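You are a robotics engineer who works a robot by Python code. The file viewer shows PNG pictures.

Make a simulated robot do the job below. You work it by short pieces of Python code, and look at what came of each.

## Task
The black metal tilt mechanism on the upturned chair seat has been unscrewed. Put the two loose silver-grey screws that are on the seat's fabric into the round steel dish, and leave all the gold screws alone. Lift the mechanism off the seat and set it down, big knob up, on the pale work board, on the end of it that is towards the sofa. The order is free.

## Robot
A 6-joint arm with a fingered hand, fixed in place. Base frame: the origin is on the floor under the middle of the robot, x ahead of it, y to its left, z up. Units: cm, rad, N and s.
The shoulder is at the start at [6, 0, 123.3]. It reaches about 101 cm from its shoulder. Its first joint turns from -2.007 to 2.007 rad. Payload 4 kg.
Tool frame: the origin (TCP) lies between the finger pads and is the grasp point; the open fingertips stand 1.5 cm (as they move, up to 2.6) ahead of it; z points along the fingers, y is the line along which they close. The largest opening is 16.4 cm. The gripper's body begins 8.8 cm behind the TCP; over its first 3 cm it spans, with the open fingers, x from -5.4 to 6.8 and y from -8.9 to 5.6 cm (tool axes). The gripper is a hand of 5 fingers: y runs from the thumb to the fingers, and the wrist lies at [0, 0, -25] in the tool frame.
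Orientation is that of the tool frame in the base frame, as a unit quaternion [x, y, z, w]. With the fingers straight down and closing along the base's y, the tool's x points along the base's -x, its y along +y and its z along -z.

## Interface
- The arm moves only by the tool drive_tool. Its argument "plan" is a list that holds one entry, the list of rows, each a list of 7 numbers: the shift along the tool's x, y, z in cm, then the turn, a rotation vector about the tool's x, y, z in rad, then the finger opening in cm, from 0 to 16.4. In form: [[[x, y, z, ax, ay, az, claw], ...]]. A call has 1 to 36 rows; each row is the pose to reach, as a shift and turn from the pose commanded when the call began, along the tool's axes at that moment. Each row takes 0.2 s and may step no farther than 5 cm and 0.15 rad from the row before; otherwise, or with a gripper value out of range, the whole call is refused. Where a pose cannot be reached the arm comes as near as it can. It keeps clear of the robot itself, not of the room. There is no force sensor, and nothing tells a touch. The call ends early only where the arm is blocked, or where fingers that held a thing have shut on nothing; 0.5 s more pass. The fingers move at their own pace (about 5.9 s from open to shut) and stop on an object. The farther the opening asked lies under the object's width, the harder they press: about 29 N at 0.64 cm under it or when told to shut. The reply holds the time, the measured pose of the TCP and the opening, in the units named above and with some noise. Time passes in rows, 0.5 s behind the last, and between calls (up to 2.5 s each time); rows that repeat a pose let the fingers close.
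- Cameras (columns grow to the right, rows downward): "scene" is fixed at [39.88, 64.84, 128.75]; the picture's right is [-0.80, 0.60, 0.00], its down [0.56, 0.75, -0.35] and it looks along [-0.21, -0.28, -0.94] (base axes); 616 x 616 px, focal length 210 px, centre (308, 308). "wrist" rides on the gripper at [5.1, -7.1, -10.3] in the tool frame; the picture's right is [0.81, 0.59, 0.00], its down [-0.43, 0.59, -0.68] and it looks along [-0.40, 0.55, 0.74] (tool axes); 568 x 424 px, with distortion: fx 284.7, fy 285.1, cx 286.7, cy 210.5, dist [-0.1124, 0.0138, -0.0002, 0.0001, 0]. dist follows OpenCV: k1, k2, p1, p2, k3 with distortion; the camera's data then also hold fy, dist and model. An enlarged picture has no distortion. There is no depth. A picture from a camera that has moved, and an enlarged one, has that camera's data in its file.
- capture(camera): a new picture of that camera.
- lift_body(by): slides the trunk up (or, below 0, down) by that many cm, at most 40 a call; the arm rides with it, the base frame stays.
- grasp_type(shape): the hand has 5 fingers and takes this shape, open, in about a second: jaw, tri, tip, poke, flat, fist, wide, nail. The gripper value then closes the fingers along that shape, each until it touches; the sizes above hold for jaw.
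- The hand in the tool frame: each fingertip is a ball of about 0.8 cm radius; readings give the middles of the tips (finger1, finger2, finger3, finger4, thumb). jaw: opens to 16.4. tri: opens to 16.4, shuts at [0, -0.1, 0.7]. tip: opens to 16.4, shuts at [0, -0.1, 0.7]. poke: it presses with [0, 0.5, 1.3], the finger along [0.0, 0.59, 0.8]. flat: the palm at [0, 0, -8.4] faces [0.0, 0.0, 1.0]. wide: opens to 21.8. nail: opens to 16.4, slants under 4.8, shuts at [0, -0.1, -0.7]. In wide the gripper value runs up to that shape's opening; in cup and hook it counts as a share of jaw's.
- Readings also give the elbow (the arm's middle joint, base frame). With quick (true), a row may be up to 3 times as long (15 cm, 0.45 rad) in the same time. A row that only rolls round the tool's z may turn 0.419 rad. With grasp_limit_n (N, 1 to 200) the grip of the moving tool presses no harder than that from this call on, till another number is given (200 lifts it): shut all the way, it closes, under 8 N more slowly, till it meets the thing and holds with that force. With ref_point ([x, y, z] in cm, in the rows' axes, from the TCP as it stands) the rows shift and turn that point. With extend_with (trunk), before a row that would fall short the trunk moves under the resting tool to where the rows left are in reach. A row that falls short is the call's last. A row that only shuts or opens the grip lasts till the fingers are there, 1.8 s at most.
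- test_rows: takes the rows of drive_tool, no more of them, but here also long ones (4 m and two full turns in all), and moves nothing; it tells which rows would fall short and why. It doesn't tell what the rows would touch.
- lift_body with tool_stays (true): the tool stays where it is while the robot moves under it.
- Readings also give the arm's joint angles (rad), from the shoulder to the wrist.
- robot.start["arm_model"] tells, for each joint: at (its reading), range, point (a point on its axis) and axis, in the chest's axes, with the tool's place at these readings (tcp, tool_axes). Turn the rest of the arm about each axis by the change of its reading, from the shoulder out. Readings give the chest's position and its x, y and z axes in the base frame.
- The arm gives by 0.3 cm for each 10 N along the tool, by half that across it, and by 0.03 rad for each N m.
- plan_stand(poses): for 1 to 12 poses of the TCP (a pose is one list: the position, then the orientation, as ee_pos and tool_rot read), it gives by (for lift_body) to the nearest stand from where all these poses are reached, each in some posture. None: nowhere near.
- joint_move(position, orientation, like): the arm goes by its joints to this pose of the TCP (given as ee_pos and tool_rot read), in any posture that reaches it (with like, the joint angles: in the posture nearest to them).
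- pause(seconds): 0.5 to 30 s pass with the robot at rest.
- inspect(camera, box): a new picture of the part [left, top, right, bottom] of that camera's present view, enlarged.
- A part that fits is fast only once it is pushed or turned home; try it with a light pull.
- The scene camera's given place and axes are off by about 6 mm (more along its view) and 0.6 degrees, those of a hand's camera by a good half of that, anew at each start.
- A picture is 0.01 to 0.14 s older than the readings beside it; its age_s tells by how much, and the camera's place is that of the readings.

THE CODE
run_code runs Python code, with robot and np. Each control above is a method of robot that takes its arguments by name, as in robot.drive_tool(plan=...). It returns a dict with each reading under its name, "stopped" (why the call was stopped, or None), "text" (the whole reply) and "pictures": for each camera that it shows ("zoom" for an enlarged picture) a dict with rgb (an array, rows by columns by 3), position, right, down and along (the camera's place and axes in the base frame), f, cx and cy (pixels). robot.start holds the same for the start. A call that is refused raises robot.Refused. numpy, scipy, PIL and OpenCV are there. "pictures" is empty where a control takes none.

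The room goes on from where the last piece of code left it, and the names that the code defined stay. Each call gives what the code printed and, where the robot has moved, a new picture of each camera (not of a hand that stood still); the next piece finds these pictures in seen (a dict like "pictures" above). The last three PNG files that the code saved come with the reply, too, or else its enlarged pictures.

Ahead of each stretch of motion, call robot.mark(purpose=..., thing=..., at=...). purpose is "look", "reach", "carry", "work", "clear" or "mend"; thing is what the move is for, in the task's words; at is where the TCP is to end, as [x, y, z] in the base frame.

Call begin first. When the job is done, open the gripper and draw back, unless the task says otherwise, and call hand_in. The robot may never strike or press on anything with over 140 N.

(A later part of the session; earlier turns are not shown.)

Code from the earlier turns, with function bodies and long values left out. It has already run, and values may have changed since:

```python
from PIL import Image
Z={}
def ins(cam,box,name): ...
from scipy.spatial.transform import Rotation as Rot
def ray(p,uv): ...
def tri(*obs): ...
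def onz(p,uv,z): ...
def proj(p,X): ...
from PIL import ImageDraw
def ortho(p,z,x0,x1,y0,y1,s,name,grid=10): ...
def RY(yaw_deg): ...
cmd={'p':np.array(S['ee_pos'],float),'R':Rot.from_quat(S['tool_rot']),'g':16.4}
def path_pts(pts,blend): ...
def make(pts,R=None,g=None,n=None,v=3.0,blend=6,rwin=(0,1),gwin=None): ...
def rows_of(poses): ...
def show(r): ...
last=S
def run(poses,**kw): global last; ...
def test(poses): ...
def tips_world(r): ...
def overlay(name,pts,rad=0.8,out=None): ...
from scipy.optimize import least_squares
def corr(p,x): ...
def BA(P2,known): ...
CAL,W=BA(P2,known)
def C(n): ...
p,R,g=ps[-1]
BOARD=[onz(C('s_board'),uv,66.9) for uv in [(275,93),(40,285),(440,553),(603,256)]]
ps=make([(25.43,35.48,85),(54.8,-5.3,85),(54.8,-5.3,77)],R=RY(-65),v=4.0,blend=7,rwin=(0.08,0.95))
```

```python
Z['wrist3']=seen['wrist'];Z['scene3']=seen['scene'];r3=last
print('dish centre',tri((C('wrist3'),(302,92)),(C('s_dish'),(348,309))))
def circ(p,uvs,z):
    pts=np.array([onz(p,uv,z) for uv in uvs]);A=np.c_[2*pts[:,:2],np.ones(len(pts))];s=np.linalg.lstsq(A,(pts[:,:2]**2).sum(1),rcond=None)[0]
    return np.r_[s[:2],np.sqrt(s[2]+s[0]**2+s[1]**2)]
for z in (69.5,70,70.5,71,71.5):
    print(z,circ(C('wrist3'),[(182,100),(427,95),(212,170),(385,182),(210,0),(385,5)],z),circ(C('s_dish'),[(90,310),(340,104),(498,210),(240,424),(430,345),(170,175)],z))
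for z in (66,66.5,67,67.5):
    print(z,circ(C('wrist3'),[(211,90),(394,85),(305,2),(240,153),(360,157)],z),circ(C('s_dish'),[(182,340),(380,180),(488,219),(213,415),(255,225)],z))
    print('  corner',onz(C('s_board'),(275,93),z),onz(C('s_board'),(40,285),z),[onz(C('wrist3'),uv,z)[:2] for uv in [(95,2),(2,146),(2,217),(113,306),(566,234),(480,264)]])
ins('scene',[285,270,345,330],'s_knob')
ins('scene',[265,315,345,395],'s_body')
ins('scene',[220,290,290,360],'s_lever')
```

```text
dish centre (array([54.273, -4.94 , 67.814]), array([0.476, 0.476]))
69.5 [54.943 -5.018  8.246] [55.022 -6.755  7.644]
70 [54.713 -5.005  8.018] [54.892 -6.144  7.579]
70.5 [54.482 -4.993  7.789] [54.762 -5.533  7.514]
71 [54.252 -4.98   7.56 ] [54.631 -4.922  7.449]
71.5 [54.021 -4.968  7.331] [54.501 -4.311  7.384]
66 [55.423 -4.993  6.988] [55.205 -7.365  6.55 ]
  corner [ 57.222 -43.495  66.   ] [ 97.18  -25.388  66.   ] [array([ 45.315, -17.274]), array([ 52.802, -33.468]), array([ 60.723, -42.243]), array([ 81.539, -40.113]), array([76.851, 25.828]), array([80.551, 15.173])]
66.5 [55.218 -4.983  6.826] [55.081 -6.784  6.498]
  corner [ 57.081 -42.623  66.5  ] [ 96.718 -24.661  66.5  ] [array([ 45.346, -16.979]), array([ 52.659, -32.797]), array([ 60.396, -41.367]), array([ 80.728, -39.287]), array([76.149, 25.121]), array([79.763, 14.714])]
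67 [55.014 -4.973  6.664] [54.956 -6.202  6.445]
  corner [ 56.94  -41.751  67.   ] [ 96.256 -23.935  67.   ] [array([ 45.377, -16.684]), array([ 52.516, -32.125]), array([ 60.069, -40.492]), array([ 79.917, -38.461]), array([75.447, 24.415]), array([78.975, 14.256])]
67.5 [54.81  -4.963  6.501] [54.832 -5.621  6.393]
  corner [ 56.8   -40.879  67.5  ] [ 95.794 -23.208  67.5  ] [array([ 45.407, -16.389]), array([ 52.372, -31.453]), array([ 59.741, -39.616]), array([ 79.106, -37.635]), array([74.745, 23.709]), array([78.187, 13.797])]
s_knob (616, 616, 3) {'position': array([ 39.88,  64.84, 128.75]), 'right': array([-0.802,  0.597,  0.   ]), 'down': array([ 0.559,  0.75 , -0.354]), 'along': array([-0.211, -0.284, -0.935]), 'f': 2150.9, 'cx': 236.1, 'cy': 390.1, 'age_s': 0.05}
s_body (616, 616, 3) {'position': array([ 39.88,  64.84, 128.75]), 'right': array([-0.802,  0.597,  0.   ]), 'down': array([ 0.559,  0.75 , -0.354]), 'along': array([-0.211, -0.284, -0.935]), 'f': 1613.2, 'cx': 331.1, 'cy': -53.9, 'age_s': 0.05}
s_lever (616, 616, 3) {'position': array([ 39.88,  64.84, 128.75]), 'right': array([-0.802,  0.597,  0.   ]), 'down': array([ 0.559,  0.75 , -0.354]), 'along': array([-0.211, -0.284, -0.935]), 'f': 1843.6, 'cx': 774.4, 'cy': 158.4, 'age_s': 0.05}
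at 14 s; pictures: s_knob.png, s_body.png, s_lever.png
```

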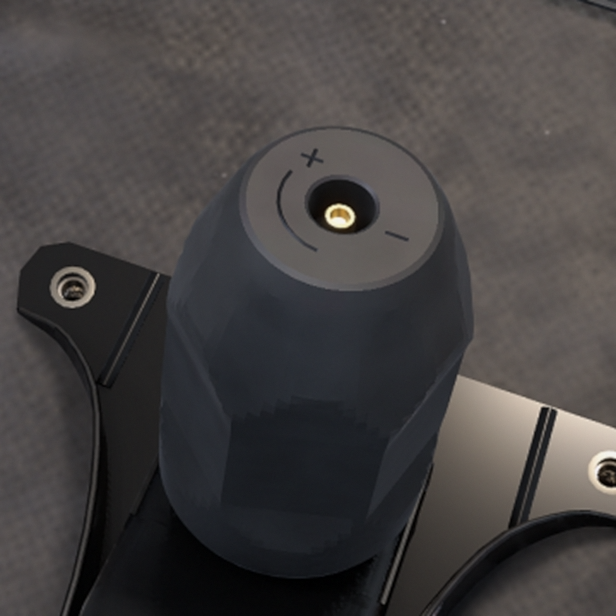

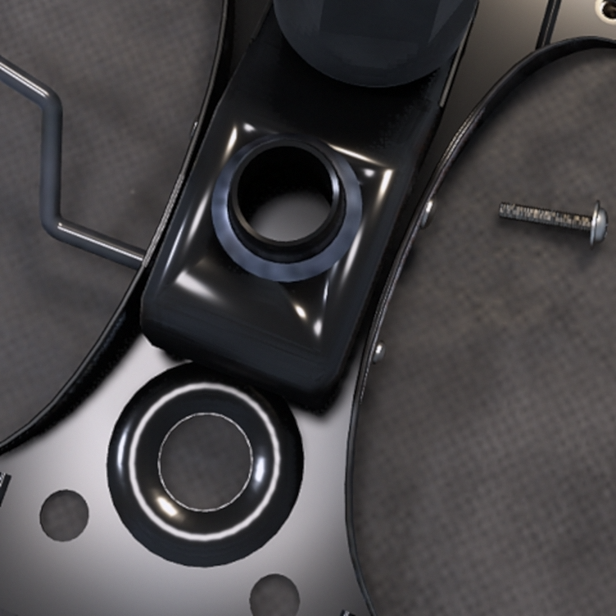

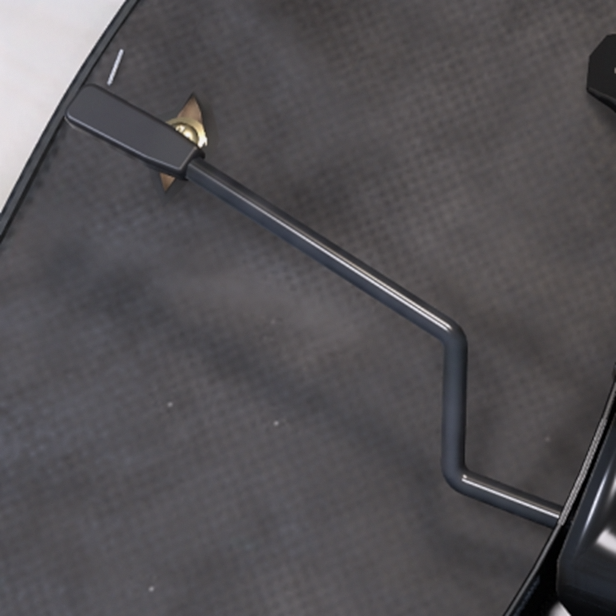

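```python
print('top',tri((C('s_knob'),(341,207)),(C('w_mech2'),(265,291))))
for z in (87.5,88,88.5): print(z,circ(C('s_knob'),[(240,205),(443,210),(335,126),(345,291)],z),circ(C('w_mech2'),[(217,290),(313,290),(265,249),(262,333)],z))
for z in (78,79,80,81,82): print('bottom',z,circ(C('s_knob'),[(163,485),(200,545),(290,578),(370,552),(410,505)],z),circ(C('w1_m'),[(317,240),(330,200),(390,167),(435,174)],z),circ(C('w_mech2'),[(222,152),(245,130),(280,123),(315,137),(335,160)],z))
kx=np.array([26.2,50.3])
for nm,uvs in (('s_knob',[(168,310),(160,430),(474,330),(468,280),(440,440),(185,262),(215,205)]),('w_mech2',[(195,245),(341,255),(203,195),(337,190),(200,280),(330,295)])):
    for uv in uvs:
        o,d=ray(C(nm),uv);t=((kx-o[:2])@d[:2])/(d[:2]@d[:2]);X=o+t*d
        print(nm,uv,'z %.2f r %.2f'%(X[2],np.linalg.norm(X[:2]-kx)))
print('lever bend1',tri((C('s_lever'),(455,478)),(C('w_mech2'),(124,270))))
print('lever bend2',tri((C('s_lever'),(455,335)),(C('w_mech2'),(101,247))))
for z in (75,76,77,78): print(z,onz(C('s_lever'),(76,103),z))
for uv in [(235,125),(390,172),(320,335),(180,275),(145,335),(325,410)]: print(uv,onz(C('s_body'),uv,78.3))
print(circ(C('s_body'),[(228,200),(346,200),(287,140),(287,260)],80.5))
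```

```text
top (array([26.14 , 50.221, 87.732]), array([0.055, 0.055]))
87.5 [26.017 50.186  2.032] [26.439 50.47   2.305]
88 [26.185 50.367  2.007] [26.095 50.143  2.25 ]
88.5 [26.354 50.549  1.982] [25.751 49.816  2.196]
bottom 78 [27.968 51.296  3.248] [27.329 50.11   3.488] [26.758 50.56   3.268]
bottom 79 [28.202 51.569  3.183] [26.817 48.317  3.204] [26.273 50.106  3.161]
bottom 80 [28.437 51.841  3.119] [26.304 46.524  2.921] [25.788 49.652  3.054]
bottom 81 [28.671 52.114  3.054] [25.792 44.731  2.637] [25.303 49.198  2.947]
bottom 82 [28.905 52.386  2.989] [25.279 42.938  2.354] [24.818 48.744  2.84 ]
s_knob (168, 310) z 83.24 r 3.70
s_knob (160, 430) z 75.72 r 4.15
s_knob (474, 330) z 83.50 r 3.35
s_knob (468, 280) z 85.87 r 2.96
s_knob (440, 440) z 76.11 r 3.22
s_knob (185, 262) z 85.61 r 3.26
s_knob (215, 205) z 88.14 r 2.57
w_mech2 (195, 245) z 85.94 r 3.40
w_mech2 (341, 255) z 85.11 r 3.17
w_mech2 (203, 195) z 82.32 r 3.65
w_mech2 (337, 190) z 79.80 r 2.91
w_mech2 (200, 280) z 87.92 r 2.83
w_mech2 (330, 295) z 87.74 r 2.73
lever bend1 (array([40.649, 51.013, 75.829]), array([0.1, 0.1]))
lever bend2 (array([38.443, 48.113, 77.951]), array([0.025, 0.025]))
75 [43.814 33.677 75.   ]
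76 [43.737 34.266 76.   ]
77 [43.66  34.854 77.   ]
78 [43.583 35.442 78.   ]
(235, 125) [34.219 52.367 78.3  ]
(390, 172) [31.184 56.521 78.3  ]
(320, 335) [35.947 59.257 78.3  ]
(180, 275) [38.327 55.231 78.3  ]
(145, 335) [40.21  56.088 78.3  ]
(325, 410) [37.133 61.113 78.3  ]
[34.535 55.714  1.79 ]
at 14 s; pictures: none, as the robot has not moved
```

```python
H=[W['hole%d'%i] for i in (1,2,3,4)];MC=np.mean(H,0)
av=(H[2]+H[3]-H[0]-H[1]);av[2]=0;av/=np.linalg.norm(av);bv=np.cross([0,0,1],av);print(MC,av,np.degrees(np.arctan2(av[1],av[0])))
top_obs=[('s_knob',[(240,205),(443,210),(335,126),(345,291)]),('w_mech2',[(217,290),(313,290),(265,249),(262,333)])]
bot_obs=[('s_knob',[(163,485),(200,545),(290,578),(370,552),(410,505)]),('w1_m',[(317,240),(330,200),(390,167),(435,174)]),('w_mech2',[(222,152),(245,130),(280,123),(315,137),(335,160)])]
def f(x):
    T=x[:3];n=np.array([0,0,1.])+x[3]*av+x[4]*bv;n/=np.linalg.norm(n);r=[x[4]*5]
    for obs,c,rad in ((top_obs,T,x[6]),(bot_obs,T-n*x[5],x[7])):
        for nm,uvs in obs:
            for uv in uvs:
                o,d=ray(C(nm),uv);X=o+d*((c-o)@n)/(d@n);r.append(np.linalg.norm(X-c)-rad)
    return r
s=least_squares(f,[26.2,50.3,87.8,-0.15,0,10,2.1,3.3]);print(s.x,np.array(s.fun))
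KT=s.x[:3];KN=np.array([0,0,1.])+s.x[3]*av+s.x[4]*bv;KN/=np.linalg.norm(KN)
for nm,uvs in (('s_knob',[(168,310),(160,430),(474,330),(468,280),(440,440),(185,262),(215,205)]),('w_mech2',[(195,245),(341,255),(203,195),(337,190),(200,280),(330,295)]),('w1_m',[(335,300),(352,355)])):
    for uv in uvs:
        o,d=ray(C(nm),uv);t=np.linalg.lstsq(np.c_[d,KN],KT-o,rcond=None)[0]
        print(nm,uv,'below top %.2f r %.2f'%(t[1],np.linalg.norm(o+t[0]*d-(KT-t[1]*KN))))
```

```text
[34.87  55.817 73.686] [0.841 0.542 0.   ] 32.787292751245296
[26.166 50.253 87.823 -0.161  0.007 10.194  2.107  3.614] [ 0.037 -0.048  0.088 -0.028 -0.022 -0.037 -0.099  0.092  0.054 -0.029
  0.21   0.198 -0.09  -0.327 -0.075 -0.006  0.091 -0.392 -0.191  0.041
  0.197  0.187  0.186]
s_knob (168, 310) below top 4.52 r 3.41
s_knob (160, 430) below top 10.17 r 3.41
s_knob (474, 330) below top 3.06 r 3.43
s_knob (468, 280) below top 1.33 r 3.01
s_knob (440, 440) below top 8.14 r 3.42
s_knob (185, 262) below top 2.55 r 3.10
s_knob (215, 205) below top 0.37 r 2.57
w_mech2 (195, 245) below top 2.39 r 3.36
w_mech2 (341, 255) below top 2.50 r 3.35
w_mech2 (203, 195) below top 7.17 r 3.58
w_mech2 (337, 190) below top 9.20 r 3.50
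w_mech2 (200, 280) below top -0.06 r 2.81
w_mech2 (330, 295) below top -0.46 r 2.72
w1_m (335, 300) below top 7.34 r 3.44
w1_m (352, 355) below top 5.16 r 3.35
at 14 s; pictures: none, as the robot has not moved
```

```python
robot.mark(purpose='carry',thing='silver-grey screw to the steel dish',at=[54.4,-5.0,70.6])
ps=make([(54.4,-5.0,70.6)],n=6)
p,R,g=ps[-1]
ps+=[(p,R,3.6)]
run(ps);
```

```text
stopped None
time_s 16.6
ee_pos [54.38, -5.25, 70.87]
tool_rot [0.538, 0.843, -0.001, 0.0]
grip_width 3.51
fingertips [[2.38, -0.81, 0.69], [1.61, 2.09, 0.65], [-1.61, 2.05, 0.57], [-2.55, -0.66, 0.65], [-0.04, -2.58, 0.71]]
joint angles [0.108, 1.159, 0.0, 1.712, 0.0, 0.271, -0.541]
chest position [0.35, -0.03, 123.2]
cmd [54.4 -5.  70.6] err [-0.02 -0.25  0.27] [-0.002  0.001 -0.002]
at 17 s; pictures: scene, wrist
```

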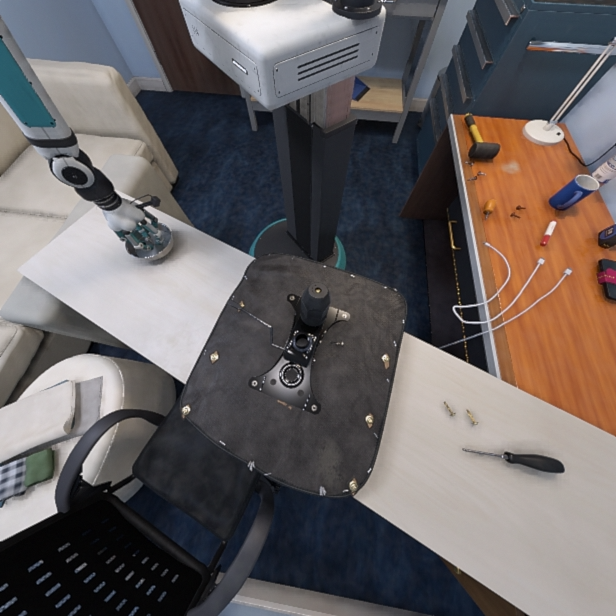

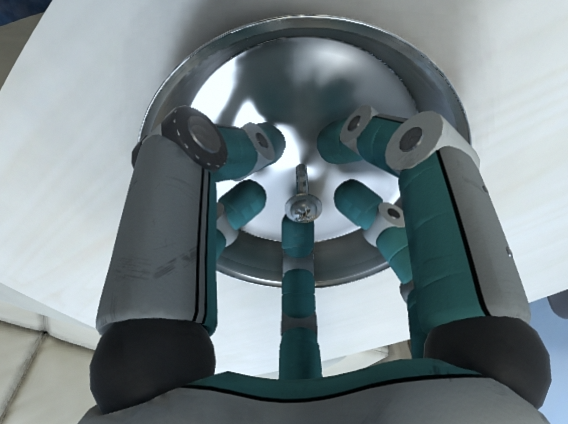

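```python
Z['wrist4']=seen['wrist']
KN=np.array([0,0,1.])-0.16*av;KN/=np.linalg.norm(KN)
zt=-KN;yt=av-(av@zt)*zt;yt/=np.linalg.norm(yt);RK=Rot.from_matrix(np.c_[np.cross(yt,zt),yt,zt])
GK=KT-7.4*KN
pre=KT+2.5*KN
ps=make([(54.4,-5.0,88),KT+11*KN,pre],R=RK,g=9.5,v=4.3,blend=[11,8],rwin=(0.1,0.9),gwin=(0.2,0.8))
print(len(ps),GK);test(ps)
robot.mark(purpose='reach',thing='tilt mechanism, by its big knob',at=[float(x) for x in GK])
run(ps);
Z['wrist5']=robot.capture(camera='wrist')['pictures']['wrist']
ins('scene',[115,210,185,280],'s_dish2')
```

```text
29 [27.149 50.886 80.516]
every row is in reach
fingertips at the last pose, as now bent (base frame): [[24.0, 51.6, 89.7], [26.9, 52.4, 90.1], [28.6, 49.7, 90.2], [26.7, 47.4, 89.7], [23.9, 48.6, 89.4]]
stopped None
time_s 22.9
ee_pos [25.88, 49.95, 90.5]
tool_rot [0.479, 0.874, 0.068, 0.038]
grip_width 9.35
fingertips [[5.2, -1.73, 0.68], [3.16, 4.45, 0.7], [-3.16, 4.42, 0.76], [-5.21, -1.69, 0.57], [0.04, -5.58, 0.69]]
joint angles [-1.236, 0.702, 0.0, 1.887, -0.234, 0.438, 0.873]
chest position [0.11, 0.36, 123.28]
cmd [25.834 50.039 90.292] err [ 0.046 -0.089  0.208] [-0.003  0.002 -0.004]
s_dish2 (616, 616, 3) {'position': array([ 39.88,  64.84, 128.75]), 'right': array([-0.802,  0.597,  0.   ]), 'down': array([ 0.559,  0.75 , -0.354]), 'along': array([-0.211, -0.284, -0.935]), 'f': 1843.6, 'cx': 1698.4, 'cy': 862.4, 'age_s': 0.054}
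at 23 s; pictures: scene, wrist, s_dish2.png
```

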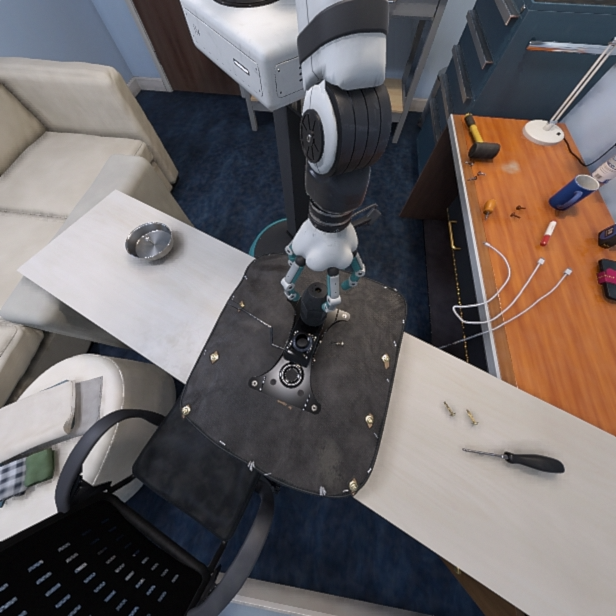

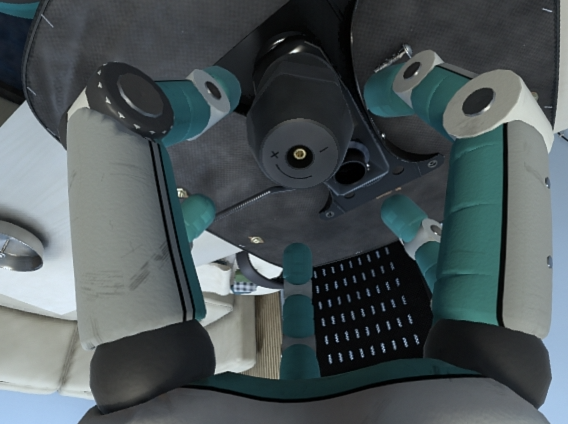

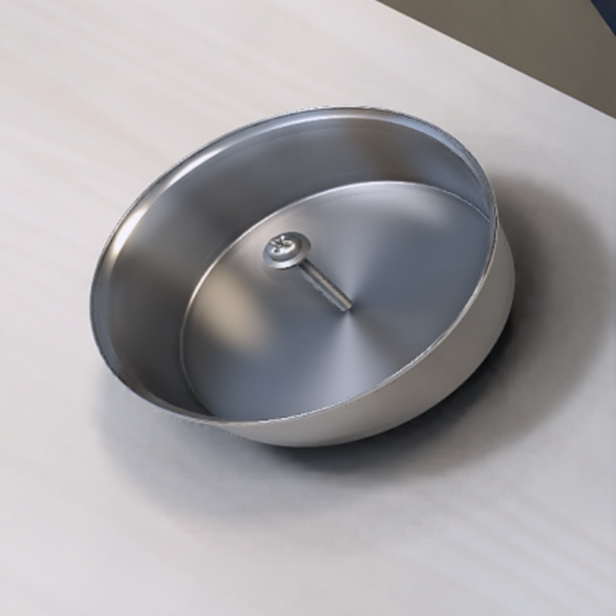

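```python
r5=last
ins('wrist',[200,10,450,230],'w5')
print(proj(C('w5'),KT),proj(C('w5'),W['knob']),proj(C('w5'),W['hole3']),proj(C('w5'),W['hole4']),proj(C('w5'),W['socket']),proj(C('w5'),W['B head']))
I=Image.fromarray(Z['w5']['rgb']);d=ImageDraw.Draw(I)
for dep,rad in ((0,2.1),(3,3.4),(8.1,3.4),(10.2,3.4)):
    d.line([tuple(proj(C('w5'),KT-dep*KN+rad*RK.apply([np.cos(t),np.sin(t),0]))) for t in np.linspace(0,2*np.pi,40)],fill=(255,0,0))
I.save('w5o.png')
```

```text
w5 (421, 568, 3) {'position': array([16.05, 49.55, 99.59]), 'right': array([0.051, 0.995, 0.091]), 'down': array([ 0.636, -0.102,  0.764]), 'along': array([ 0.77 ,  0.019, -0.638]), 'f': 494.3, 'cx': 207.5, 'cy': 385.9, 'age_s': 0.039}
[233.683 287.67 ] [233.725 280.881] [467.927 297.914] [281.143 388.271] [318.817 314.094] [437.789  77.354]
at 23 s; pictures: w5.png, w5o.png
```

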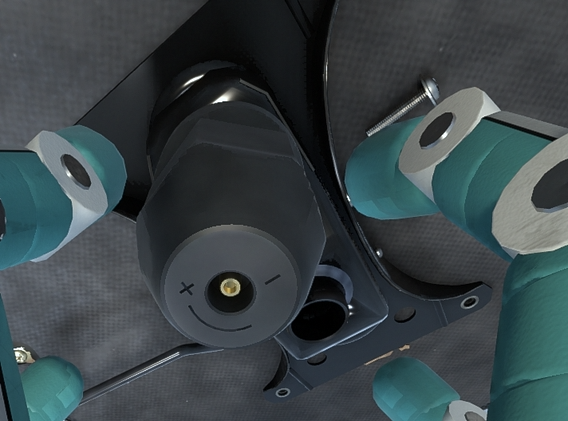

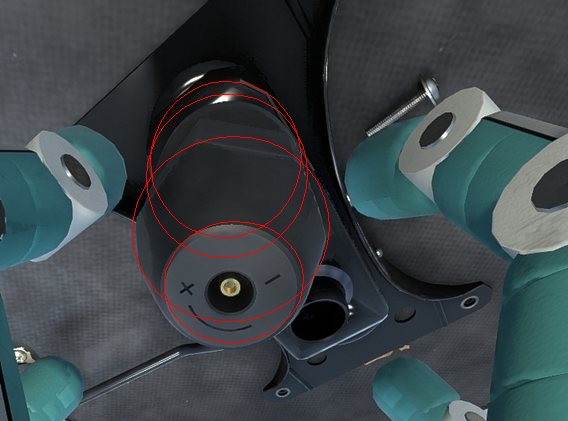

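```python
ins('wrist',[230,20,360,130],'w5b')
def bright(n,gam=0.5):
    return Image.fromarray((255*(Z[n]['rgb']/255.)**gam).astype('u1'))
for nm in ('w5b','w1_m','w_mech2'):
    I=bright(nm).resize((1136,842),Image.BICUBIC);d=ImageDraw.Draw(I)
    for dep,rad in ((3,3.4),(6,3.4),(8,3.4),(10,3.4)):
        for t in np.linspace(0,2*np.pi,40):
            u,v=2*proj(C(nm),KT-dep*KN+rad*RK.apply([np.cos(t),np.sin(t),0]));d.ellipse([u-1,v-1,u+1,v+1],fill={3:(255,0,0),6:(0,255,0),8:(255,255,0),10:(0,128,255)}[dep])
    I.save(nm+'_b.png')
```

```text
w5b (421, 568, 3) {'position': array([16.05, 49.55, 99.59]), 'right': array([0.051, 0.995, 0.091]), 'down': array([ 0.636, -0.102,  0.764]), 'along': array([ 0.77 ,  0.019, -0.638]), 'f': 988.2, 'cx': 252.9, 'cy': 702.5, 'age_s': 0.039}
at 23 s; pictures: w5b_b.png, w1_m_b.png, w_mech2_b.png
```

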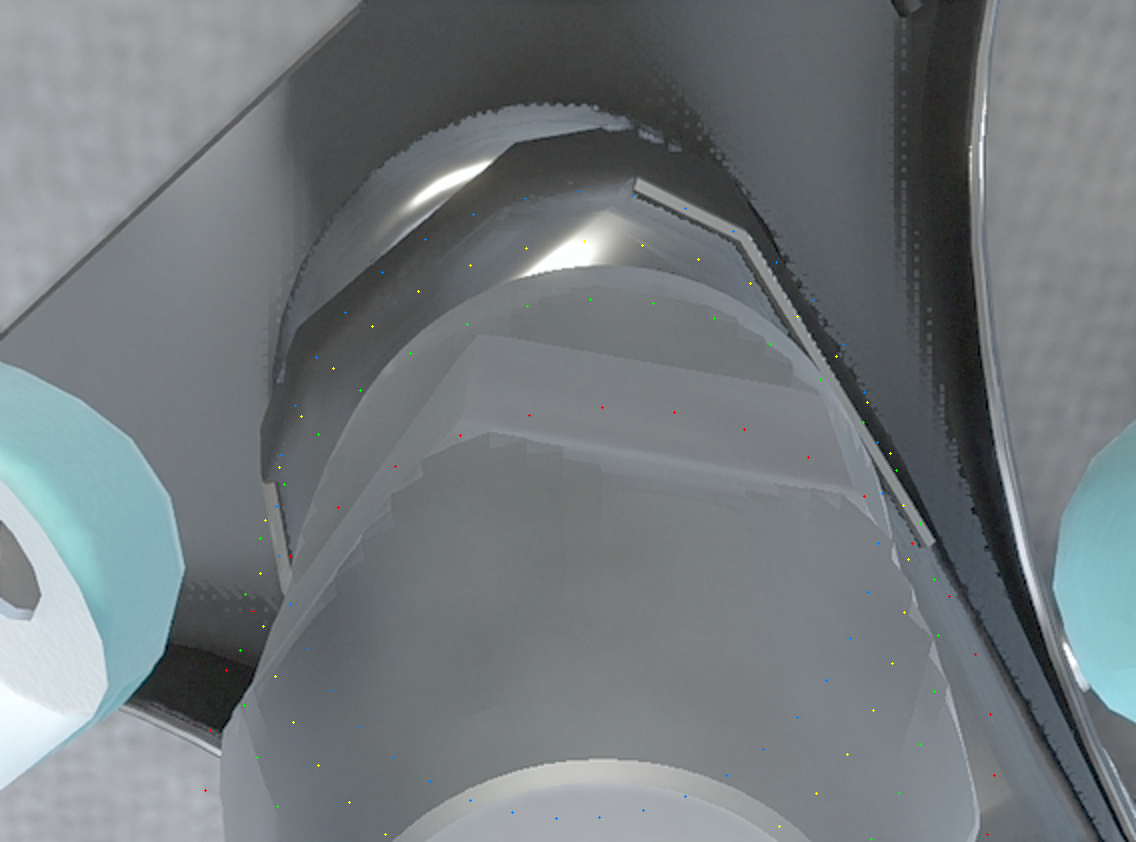

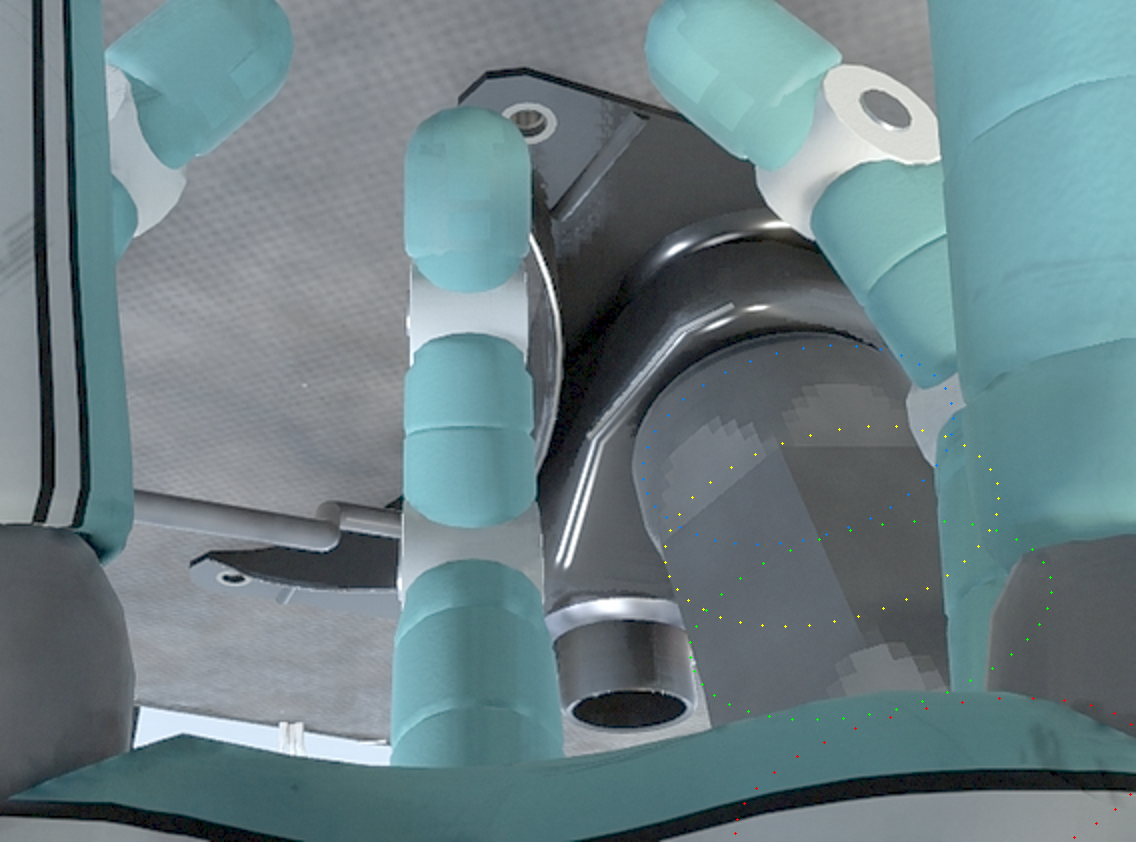

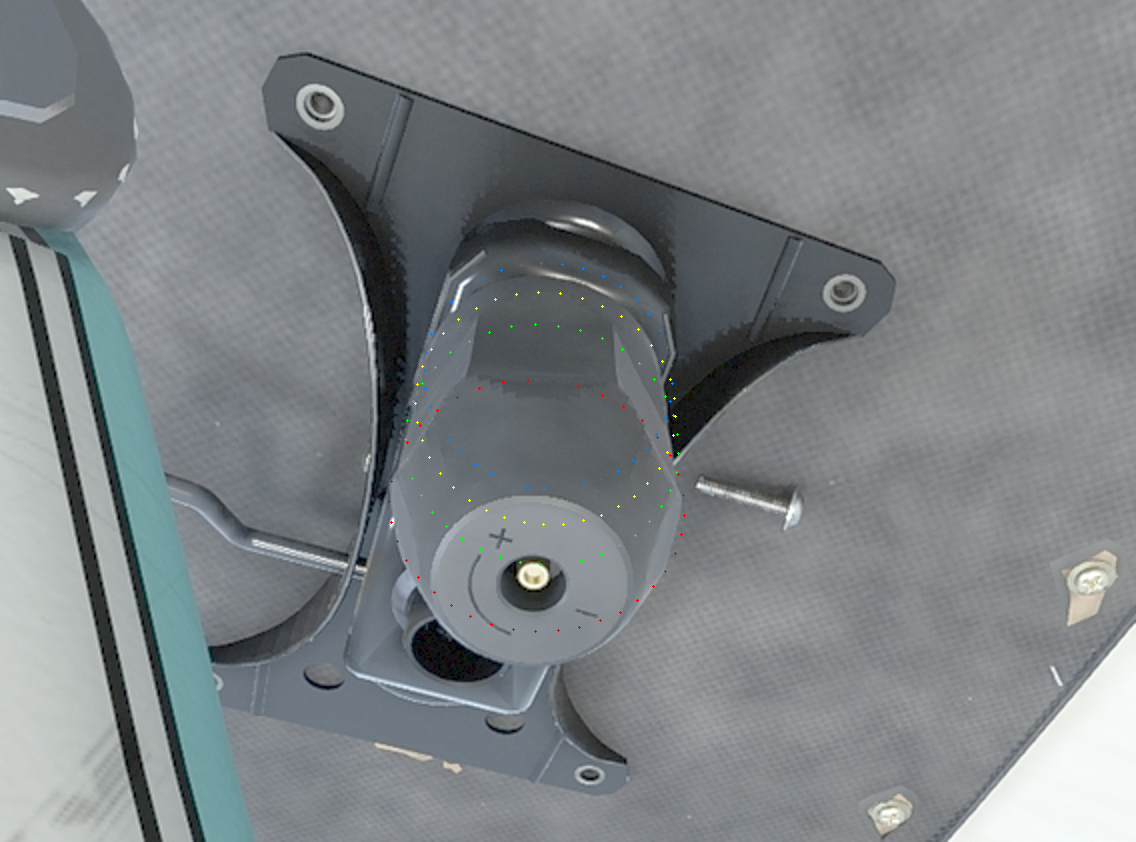

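```python
top_obs=[('s_knob',[(240,205),(443,210),(335,126),(345,291)]),('w_mech2',[(217,290),(313,290),(265,249),(262,333)]),('w5',[(161,286),(299,288),(232,224),(228,348)])]
bot_obs=[('s_knob',[(200,545),(290,578),(370,552)]),('w1_m',[(317,235),(330,195),(390,167),(435,172)]),('w_mech2',[(240,149),(275,139),(310,151)]),('w5b',[(210,167),(260,141),(305,133),(350,141),(395,167)])]
s=least_squares(f,[26.2,50.3,87.8,-0.15,0,10,2.1,3.3]);print(s.x,np.array(s.fun))
KT2=s.x[:3];KN2=np.array([0,0,1.])+s.x[3]*av+s.x[4]*bv;KN2/=np.linalg.norm(KN2)
def kc(X):
    d=X-KT2;h=-(d@KN2);e=d+h*KN2;return 'depth %.2f r %.2f ang %.0f'%(h,np.linalg.norm(e),np.degrees(np.arctan2(e@bv,e@av)))
for obs in ([('w5b',(237.5,167.5)),('w_mech2',(307,162))],[('w1_m',(390,223)),('w_mech2',(239,158))],[('w5b',(233,214)),('w_mech2',(310,190))]):
    X,e=tri(*[(C(n),uv) for n,uv in obs]);print(X,e,kc(X))
for nm,uvs in (('s_knob',[(168,310),(160,430),(474,330),(468,280),(440,440)]),('w_mech2',[(195,245),(341,255),(203,195),(337,190)]),('w1_m',[(335,300),(352,355)]),('w5',[(137,230),(326,240),(152,175),(303,155)])):
    for uv in uvs:
        o,d=ray(C(nm),uv);t=np.linalg.lstsq(np.c_[d,KN2],KT2-o,rcond=None)[0]
        print(nm,uv,kc(o+t[0]*d))
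```

```text
[26.176 50.206 87.869 -0.212  0.005 11.038  2.104  3.067] [ 0.027 -0.075  0.127 -0.01   0.103 -0.082 -0.058  0.042 -0.038  0.063
 -0.099 -0.078  0.105  0.003 -0.046 -0.039  0.091  0.02  -0.007  0.136
 -0.133 -0.012  0.183 -0.005 -0.104 -0.088 -0.049  0.05 ]
[24.383 49.978 79.598] [0.161 0.161] depth 7.75 r 3.41 ang 166
[26.87  47.816 79.486] [0.017 0.017] depth 8.07 r 3.38 ang -135
[23.728 49.665 83.019] [0.144 0.144] depth 4.25 r 3.42 ang 165
s_knob (168, 310) depth 4.42 r 3.31 ang -73
s_knob (160, 430) depth 9.61 r 3.24 ang -74
s_knob (474, 330) depth 2.91 r 3.48 ang 93
s_knob (468, 280) depth 1.29 r 3.05 ang 94
s_knob (440, 440) depth 7.57 r 3.47 ang 93
w_mech2 (195, 245) depth 2.63 r 3.31 ang -88
w_mech2 (341, 255) depth 2.42 r 3.44 ang 117
w_mech2 (203, 195) depth 7.93 r 3.54 ang -89
w_mech2 (337, 190) depth 9.67 r 3.73 ang 118
w1_m (335, 300) depth 7.67 r 3.20 ang -53
w1_m (352, 355) depth 5.41 r 3.18 ang -53
w5 (137, 230) depth 1.38 r 3.22 ang -148
w5 (326, 240) depth 0.54 r 3.02 ang 81
w5 (152, 175) depth 6.30 r 3.34 ang -149
w5 (303, 155) depth 8.10 r 3.31 ang 83
at 23 s; pictures: none, as the robot has not moved
```

```python
KT=KT2;KN=np.array([0,0,1.])-0.21*av;KN/=np.linalg.norm(KN)
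zt=-KN;yt=av-(av@zt)*zt;yt/=np.linalg.norm(yt);RK=Rot.from_matrix(np.c_[np.cross(yt,zt),yt,zt])
GK=KT-7.3*KN-np.array([0.05,-0.1,0.2])
robot.mark(purpose='reach',thing='tilt mechanism, by its big knob',at=[float(x) for x in GK])
ps=make([GK],R=RK,g=8.6,n=8,gwin=(0.5,1))
p,R,g=ps[-1]
ps+=[(p,R,0.0)]*2
run(ps,grasp_limit_n=200);
ins('scene',[240,270,370,420],'s6')
```

```text
stopped None
time_s 27.1
ee_pos [27.49, 50.79, 80.64]
tool_rot [0.478, 0.872, 0.091, 0.048]
grip_width 5.81
fingertips [[3.35, -1.11, 0.55], [2.2, 2.98, 0.64], [-2.09, 2.94, 0.6], [-3.3, -0.93, 0.64], [-0.01, -3.55, 0.63]]
joint angles [-1.227, 0.946, 0.0, 1.78, -0.469, 0.276, 1.103]
chest position [0.13, 0.41, 123.27]
cmd [27.388 51.118 80.525] err [ 0.102 -0.328  0.115] [ 0.002  0.002 -0.004]
s6 (616, 616, 3) {'position': array([ 39.88,  64.84, 128.75]), 'right': array([-0.802,  0.597,  0.   ]), 'down': array([ 0.559,  0.75 , -0.354]), 'along': array([-0.211, -0.284, -0.935]), 'f': 860.4, 'cx': 320.3, 'cy': 156.1, 'age_s': 0.055}
at 27 s; pictures: scene, wrist, s6.png
```

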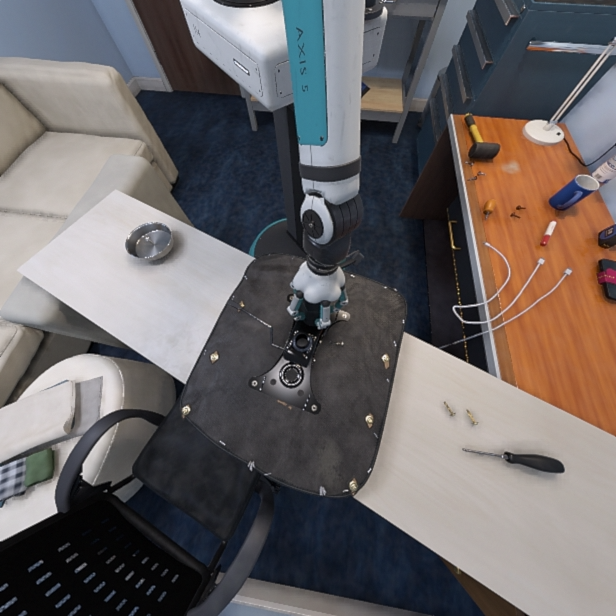

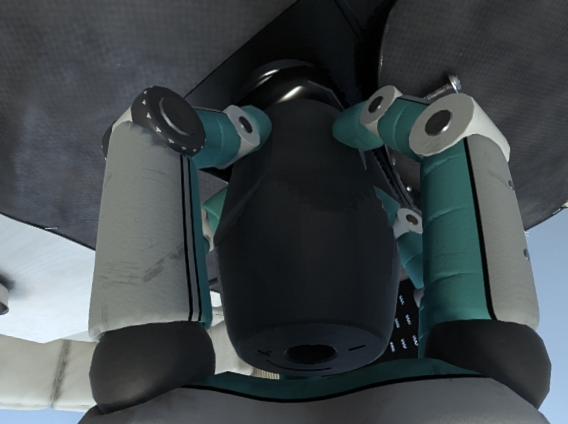

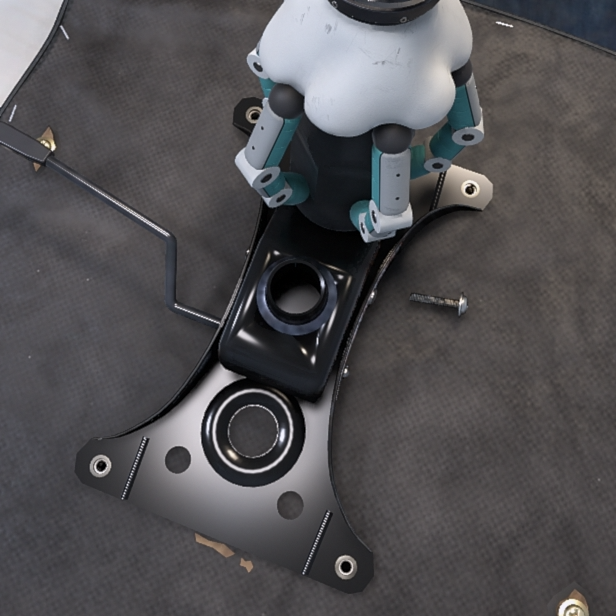

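```python
r6=last;Z['wrist6']=seen['wrist']
for uv in [(254,115),(470,188),(346,567),(100,466)]: print(onz(C('s6'),uv,73.72))
robot.mark(purpose='carry',thing='tilt mechanism to the sofa end of the work board',at=[70,-3,74])
ps=make([cmd['p']+[0,0,6]],n=8)
run(ps);
ins('scene',[230,270,380,420],'s7')
```

```text
[28.914 42.648 73.72 ]
[20.372 55.671 73.72 ]
[40.946 69.011 73.72 ]
[49.419 55.929 73.72 ]
stopped None
time_s 29.5
ee_pos [27.29, 50.85, 86.75]
tool_rot [0.478, 0.872, 0.089, 0.049]
grip_width 5.88
fingertips [[3.42, -1.02, 0.53], [2.26, 3.05, 0.71], [-2.11, 3.01, 0.62], [-3.3, -0.93, 0.64], [-0.05, -3.48, 0.56]]
joint angles [-1.229, 0.798, 0.0, 1.845, -0.363, 0.354, 0.991]
chest position [0.16, 0.51, 123.26]
cmd [27.388 51.118 86.525] err [-0.098 -0.268  0.225] [-0.002  0.003 -0.004]
s7 (616, 616, 3) {'position': array([ 39.88,  64.84, 128.75]), 'right': array([-0.802,  0.597,  0.   ]), 'down': array([ 0.559,  0.75 , -0.354]), 'along': array([-0.211, -0.284, -0.935]), 'f': 860.4, 'cx': 320.3, 'cy': 156.1, 'age_s': 0.048}
at 29 s; pictures: scene, wrist, s7.png
```

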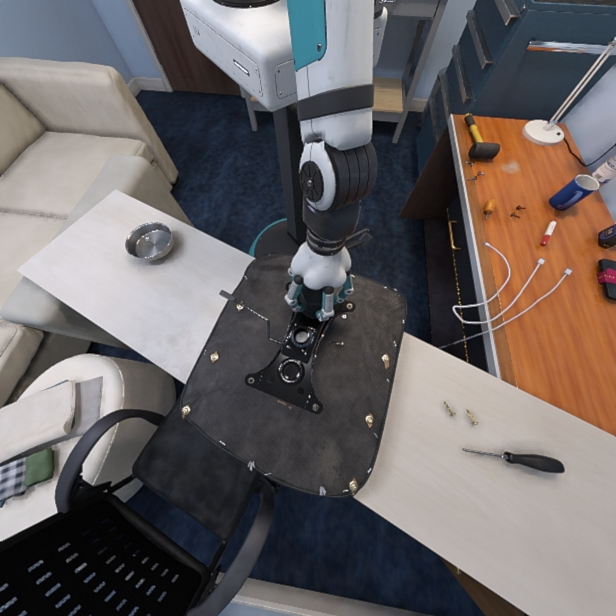

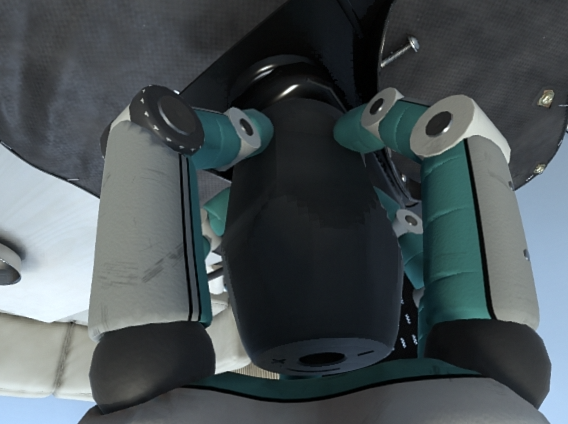

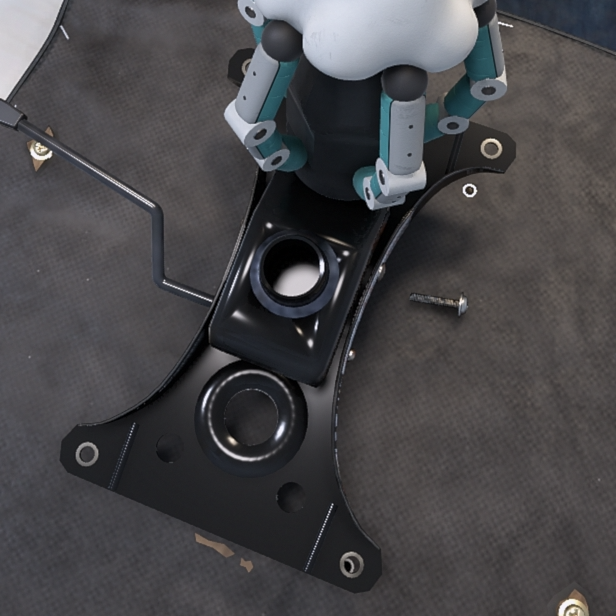

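```python
r7=last
M0={'h1':onz(C('s6'),(254,115),73.8),'h2':onz(C('s6'),(470,188),73.8),'h3':onz(C('s6'),(346,567),73.8),'h4':onz(C('s6'),(100,466),73.8),
'sock':onz(C('s6'),(296,288),80.5),'ring':onz(C('s6'),(253,431),74.3),'b1':onz(C('s6'),(173,308),75.8),'b2':onz(C('s6'),(171,237),77.9),'pad':onz(C('s6'),(48,156),77.9)}
G0=np.array(r6['ee_pos'])
def fitpose(obs,G):
    def f(x):
        R=Rot.from_rotvec(x[3:]);r=[(x[:3]-G)*8]
        for nm,k,uv in obs: r.append(proj(C(nm),R.apply(M0[k]-G0)+x[:3])-uv)
        return np.concatenate(r)
    s=least_squares(f,np.r_[G,(cmd['R']*RK.inv()).as_rotvec()]);print(s.x,s.fun);return s.x[:3],Rot.from_rotvec(s.x[3:])
t7,R7=fitpose([('s7','h1',(252,67)),('s7','h2',(491,148)),('s7','h3',(352,565)),('s7','h4',(87,454)),('s7','sock',(294,268)),('s7','ring',(251,418)),('s7','b1',(160,283)),('s7','b2',(157,207)),('s7','pad',(20,123))],np.array(r7['ee_pos']))
print('tilt about b, a, z',np.degrees([R7.as_rotvec()@bv,R7.as_rotvec()@av,R7.as_rotvec()[2]]))
for k in M0: print(k,R7.apply(M0[k]-G0)+t7)
BOARD=[onz(C('s_board'),uv,67.2) for uv in [(275,93),(40,285),(440,553),(603,256)]]
outline=[MC+sa*13.6*av+sb*9.4*bv for sa,sb in ((-1,-1),(-1,1),(1,1),(1,-1),(-1,-1))]
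lever=[MC+2.3*av,M0['b1'],M0['b2'],np.array([43.6,35.4,78])]
def drawplan(opts):
    s=7;x0,y1=10,80
    I=ortho(C('scene3'),67.2,x0,110,-50,y1,s,None);d=ImageDraw.Draw(I)
    T=lambda X:((X[0]-x0)*s,(y1-X[1])*s)
    d.line([T(np.array([54.4,-5])+7.6*np.array([np.cos(t),np.sin(t)])) for t in np.linspace(0,6.3,40)],fill=(0,0,255),width=2)
    for (xy,yaw,col) in opts:
        R=Rot.from_euler('z',yaw,degrees=True);g=np.r_[xy,0]
        for L in (outline,lever): d.line([T(R.apply(X-G0)+g) for X in L],fill=col,width=2)
        u,v=T(g);d.ellipse([u-24,v-24,u+24,v+24],outline=col)
    I.save('plan.png')
drawplan([((73.5,-4),-98,(255,0,0)),((27.5,50.8),0,(255,255,0))])
for xy,yaw in (((73.5,-4),-98),((72,0),-98)):
    R=Rot.from_euler('z',yaw,degrees=True)*R7.inv()*RK
    print(robot.plan_stand(poses=[[*xy,74.2,*R.as_quat()],[*xy,86,*R.as_quat()]])['text'])
    test([(np.r_[xy,86],R,0),(np.r_[xy,74],R,0)])
```

```text
[27.607 50.939 86.731 -0.043  0.077 -0.002] [ 2.533  0.71  -0.153 -1.295  1.019 -0.157 -0.629  0.424 -0.559 -0.133
  0.782 -0.974 -0.767 -0.142 -0.15   1.75   2.091 -0.11   1.333  1.317
 -3.935]
tilt about b, a, z [ 5.051  0.29  -0.114]
h1 [28.515 42.535 80.16 ]
h2 [20.014 55.558 80.249]
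h3 [40.501 68.791 78.093]
h4 [48.933 55.71  78.012]
sock [34.555 55.659 85.849]
ring [40.536 59.609 78.992]
b1 [40.424 51.02  80.88 ]
b2 [38.289 47.978 83.285]
pad [41.601 38.939 83.423]
by: -20.0
every row is in reach
fingertips at the last pose, as now bent (base frame): [[76.3, -2.0, 73.4], [76.9, -6.1, 74.4], [72.9, -7.9, 74.4], [70.2, -4.9, 73.3], [72.2, -1.4, 72.7]]
by: -20.0
every row is in reach
fingertips at the last pose, as now bent (base frame): [[74.8, 2.0, 73.4], [75.4, -2.1, 74.4], [71.4, -3.8, 74.4], [68.7, -0.8, 73.3], [70.7, 2.6, 72.7]]
at 29 s; pictures: scene, wrist, plan.png
```

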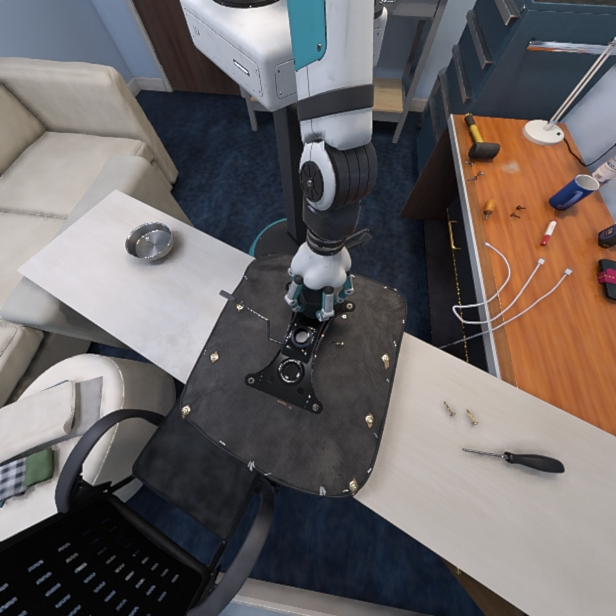

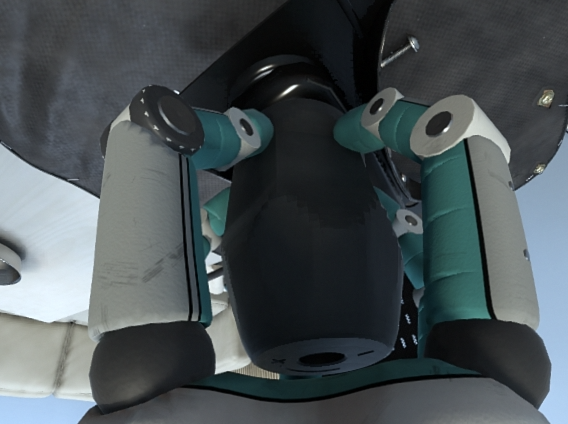

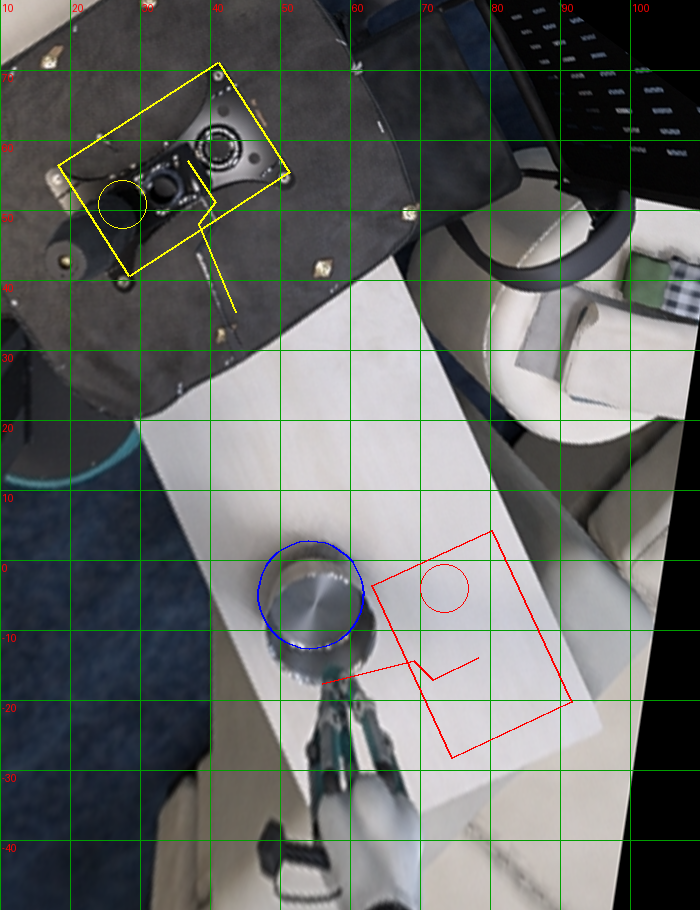

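```python
ol=np.array([onz(C('s6'),uv,73.8) for uv in [(245,97),(233,108),(233,124),(262,200),(218,340),(150,425),(88,438),(76,455),(76,476),(360,593),(373,580),(372,556),(335,490),(332,410),(375,280),(425,215),(484,209),(494,195),(488,177)]])
print(np.c_[(ol-MC)@av,(ol-MC)@bv])
lev=np.array([M0['b1'],M0['b2'],M0['pad'],[43.6,35.4,78],[42.6,35.0,78],[44.5,35.9,78]])
B=np.array(BOARD)[:,:2];print(B,[onz(C('wrist3'),uv,67.2)[:2] for uv in [(95,2),(2,146),(2,217),(113,306),(566,234),(480,264)]])
def edge(a,b,inside):
    n=np.array([-(b-a)[1],(b-a)[0]]);n/=np.linalg.norm(n)
    if (inside-a)@n<0:n=-n
    return a,n
E=[edge(B[0],B[1],np.array([60,0])),edge(B[1],B[2],np.array([60,0])),edge(B[3],B[0],np.array([60,0]))]
for uv in [(95,2),(2,146),(2,217),(113,306),(566,234),(480,264)]: print([round(float((onz(C('wrist3'),uv,67.2)[:2]-a)@n),2) for a,n in E])
DC=np.array([54.4,-5.0]);res=[]
for yaw in range(-120,-60,3):
    R=Rot.from_euler('z',yaw,degrees=True);Q=R.apply(np.r_[ol,lev]-G0)[:,:2];best=None
    for x in np.arange(64,80,0.25):
        for y in np.arange(-16,2,0.25):
            q=Q+[x,y];m=[((q-a)@n).min() for a,n in E];md=np.linalg.norm(q-DC,axis=1).min()-7.6
            sc=min(min(m),md-0.7)
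            if best is None or sc>best[0]: best=(sc,yaw,x,y,md,*m)
    print(np.array(best))
```

```text
[[-13.159  -8.934]
 [-12.087  -9.393]
 [-10.97   -8.925]
 [ -6.56   -4.987]
 [  2.974  -4.106]
 [  9.114  -5.958]
 [ 11.108  -9.138]
 [ 12.233  -9.38 ]
 [ 13.292  -8.852]
 [ 13.221   8.996]
 [ 12.336   9.465]
 [ 11.185   9.001]
 [  8.616   5.788]
 [  4.421   4.047]
 [ -4.093   3.841]
 [ -9.38    5.493]
 [-11.15    9.025]
 [-12.325   9.368]
 [-13.412   8.629]]
[[ 56.884 -41.402]
 [ 96.071 -23.644]
 [ 65.68   43.613]
 [ 29.306  19.948]] [array([ 45.389, -16.566]), array([ 52.458, -31.856]), array([ 59.938, -40.142]), array([ 79.592, -38.131]), array([75.166, 24.132]), array([78.66 , 14.072])]
[27.37, 43.27, -0.3]
[10.52, 43.13, -0.12]
[-0.11, 39.72, 3.3]
[-6.39, 20.98, 22.05]
[52.15, -0.62, 43.54]
[41.54, 0.34, 42.61]
[   0.244 -120.      72.25    -7.75     0.944    0.321    4.988    5.306]
[   0.615 -117.      72.75    -7.25     1.315    0.626    4.322    5.887]
[   0.992 -114.      73.25    -6.75     1.692    0.995    3.683    6.529]
[   1.431 -111.      73.75    -6.25     2.131    1.431    3.072    7.234]
[   1.884 -108.      74.25    -5.75     2.584    1.931    2.489    8.   ]
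[   2.123 -105.      74.5     -5.75     2.823    2.142    2.367    8.395]
[   2.273 -102.      74.75    -5.75     3.11     2.417    2.273    8.85 ]
[  2.402 -99.     74.75   -6.25    3.114   2.402   2.639   8.934]
[  2.004 -96.     74.25   -6.5     2.704   2.061   2.224   8.723]
[  1.669 -93.     73.75   -6.75    2.385   1.669   1.707   8.538]
[  1.227 -90.     73.     -7.      1.927   1.443   1.45    8.162]
[  1.    -87.     72.5    -7.25    1.812   1.177   1.      8.059]
[  0.851 -84.     71.75   -7.75    1.709   0.851   0.918   7.636]
[  0.774 -81.     71.     -8.      1.619   0.817   0.774   7.37 ]
[  0.769 -78.     69.75   -8.5     1.469   0.828   1.231   6.597]
[  1.064 -75.     64.25  -10.75    1.793   1.064   6.327   1.282]
[  1.328 -72.     64.25  -10.5     2.028   1.372   5.43    2.058]
[  1.621 -69.     64.    -10.5     2.477   1.621   4.886   2.55 ]
[  1.996 -66.     64.    -10.25    2.696   2.059   4.037   3.419]
[  2.333 -63.     64.    -10.25    3.157   2.333   3.346   4.228]
at 29 s; pictures: none, as the robot has not moved
```

```python
RP=Rot.from_euler('z',-99,degrees=True)*R7.inv()*RK
tgt=np.array([74.6,-5.8,79.0])
ps=make([cmd['p']+[0,0,4],(74.6,-5.8,90),tgt],R=RP,n=36,blend=[8,9],rwin=(0.04,0.92))
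test(ps)
robot.mark(purpose='carry',thing='tilt mechanism to the sofa end of the work board',at=[74.6,-5.8,74])
run(ps);
ins('scene',[10,170,190,350],'s8')
```

```text
every row is in reach
fingertips at the last pose, as now bent (base frame): [[77.4, -3.9, 78.4], [77.9, -8.0, 79.4], [73.9, -9.7, 79.4], [71.3, -6.6, 78.3], [73.4, -3.2, 77.7]]
stopped None
time_s 37.1
ee_pos [74.71, -5.63, 79.26]
tool_rot [0.968, 0.205, 0.033, 0.141]
grip_width 5.8
fingertips [[3.35, -1.02, 0.64], [2.15, 2.8, 0.66], [-2.09, 2.85, 0.63], [-3.3, -0.93, 0.64], [-0.04, -3.57, 0.55]]
joint angles [-0.01, 1.264, 0.0, 1.122, -0.433, 0.675, 1.492]
chest position [0.56, 0.13, 123.17]
cmd [74.6 -5.8 79. ] err [0.11 0.17 0.26] [ 0.009 -0.008  0.001]
s8 (616, 616, 3) {'position': array([ 39.88,  64.84, 128.75]), 'right': array([-0.802,  0.597,  0.   ]), 'down': array([ 0.559,  0.75 , -0.354]), 'along': array([-0.211, -0.284, -0.935]), 'f': 717.0, 'cx': 1019.8, 'cy': 472.3, 'age_s': 0.045}
at 37 s; pictures: scene, wrist, s8.png
```

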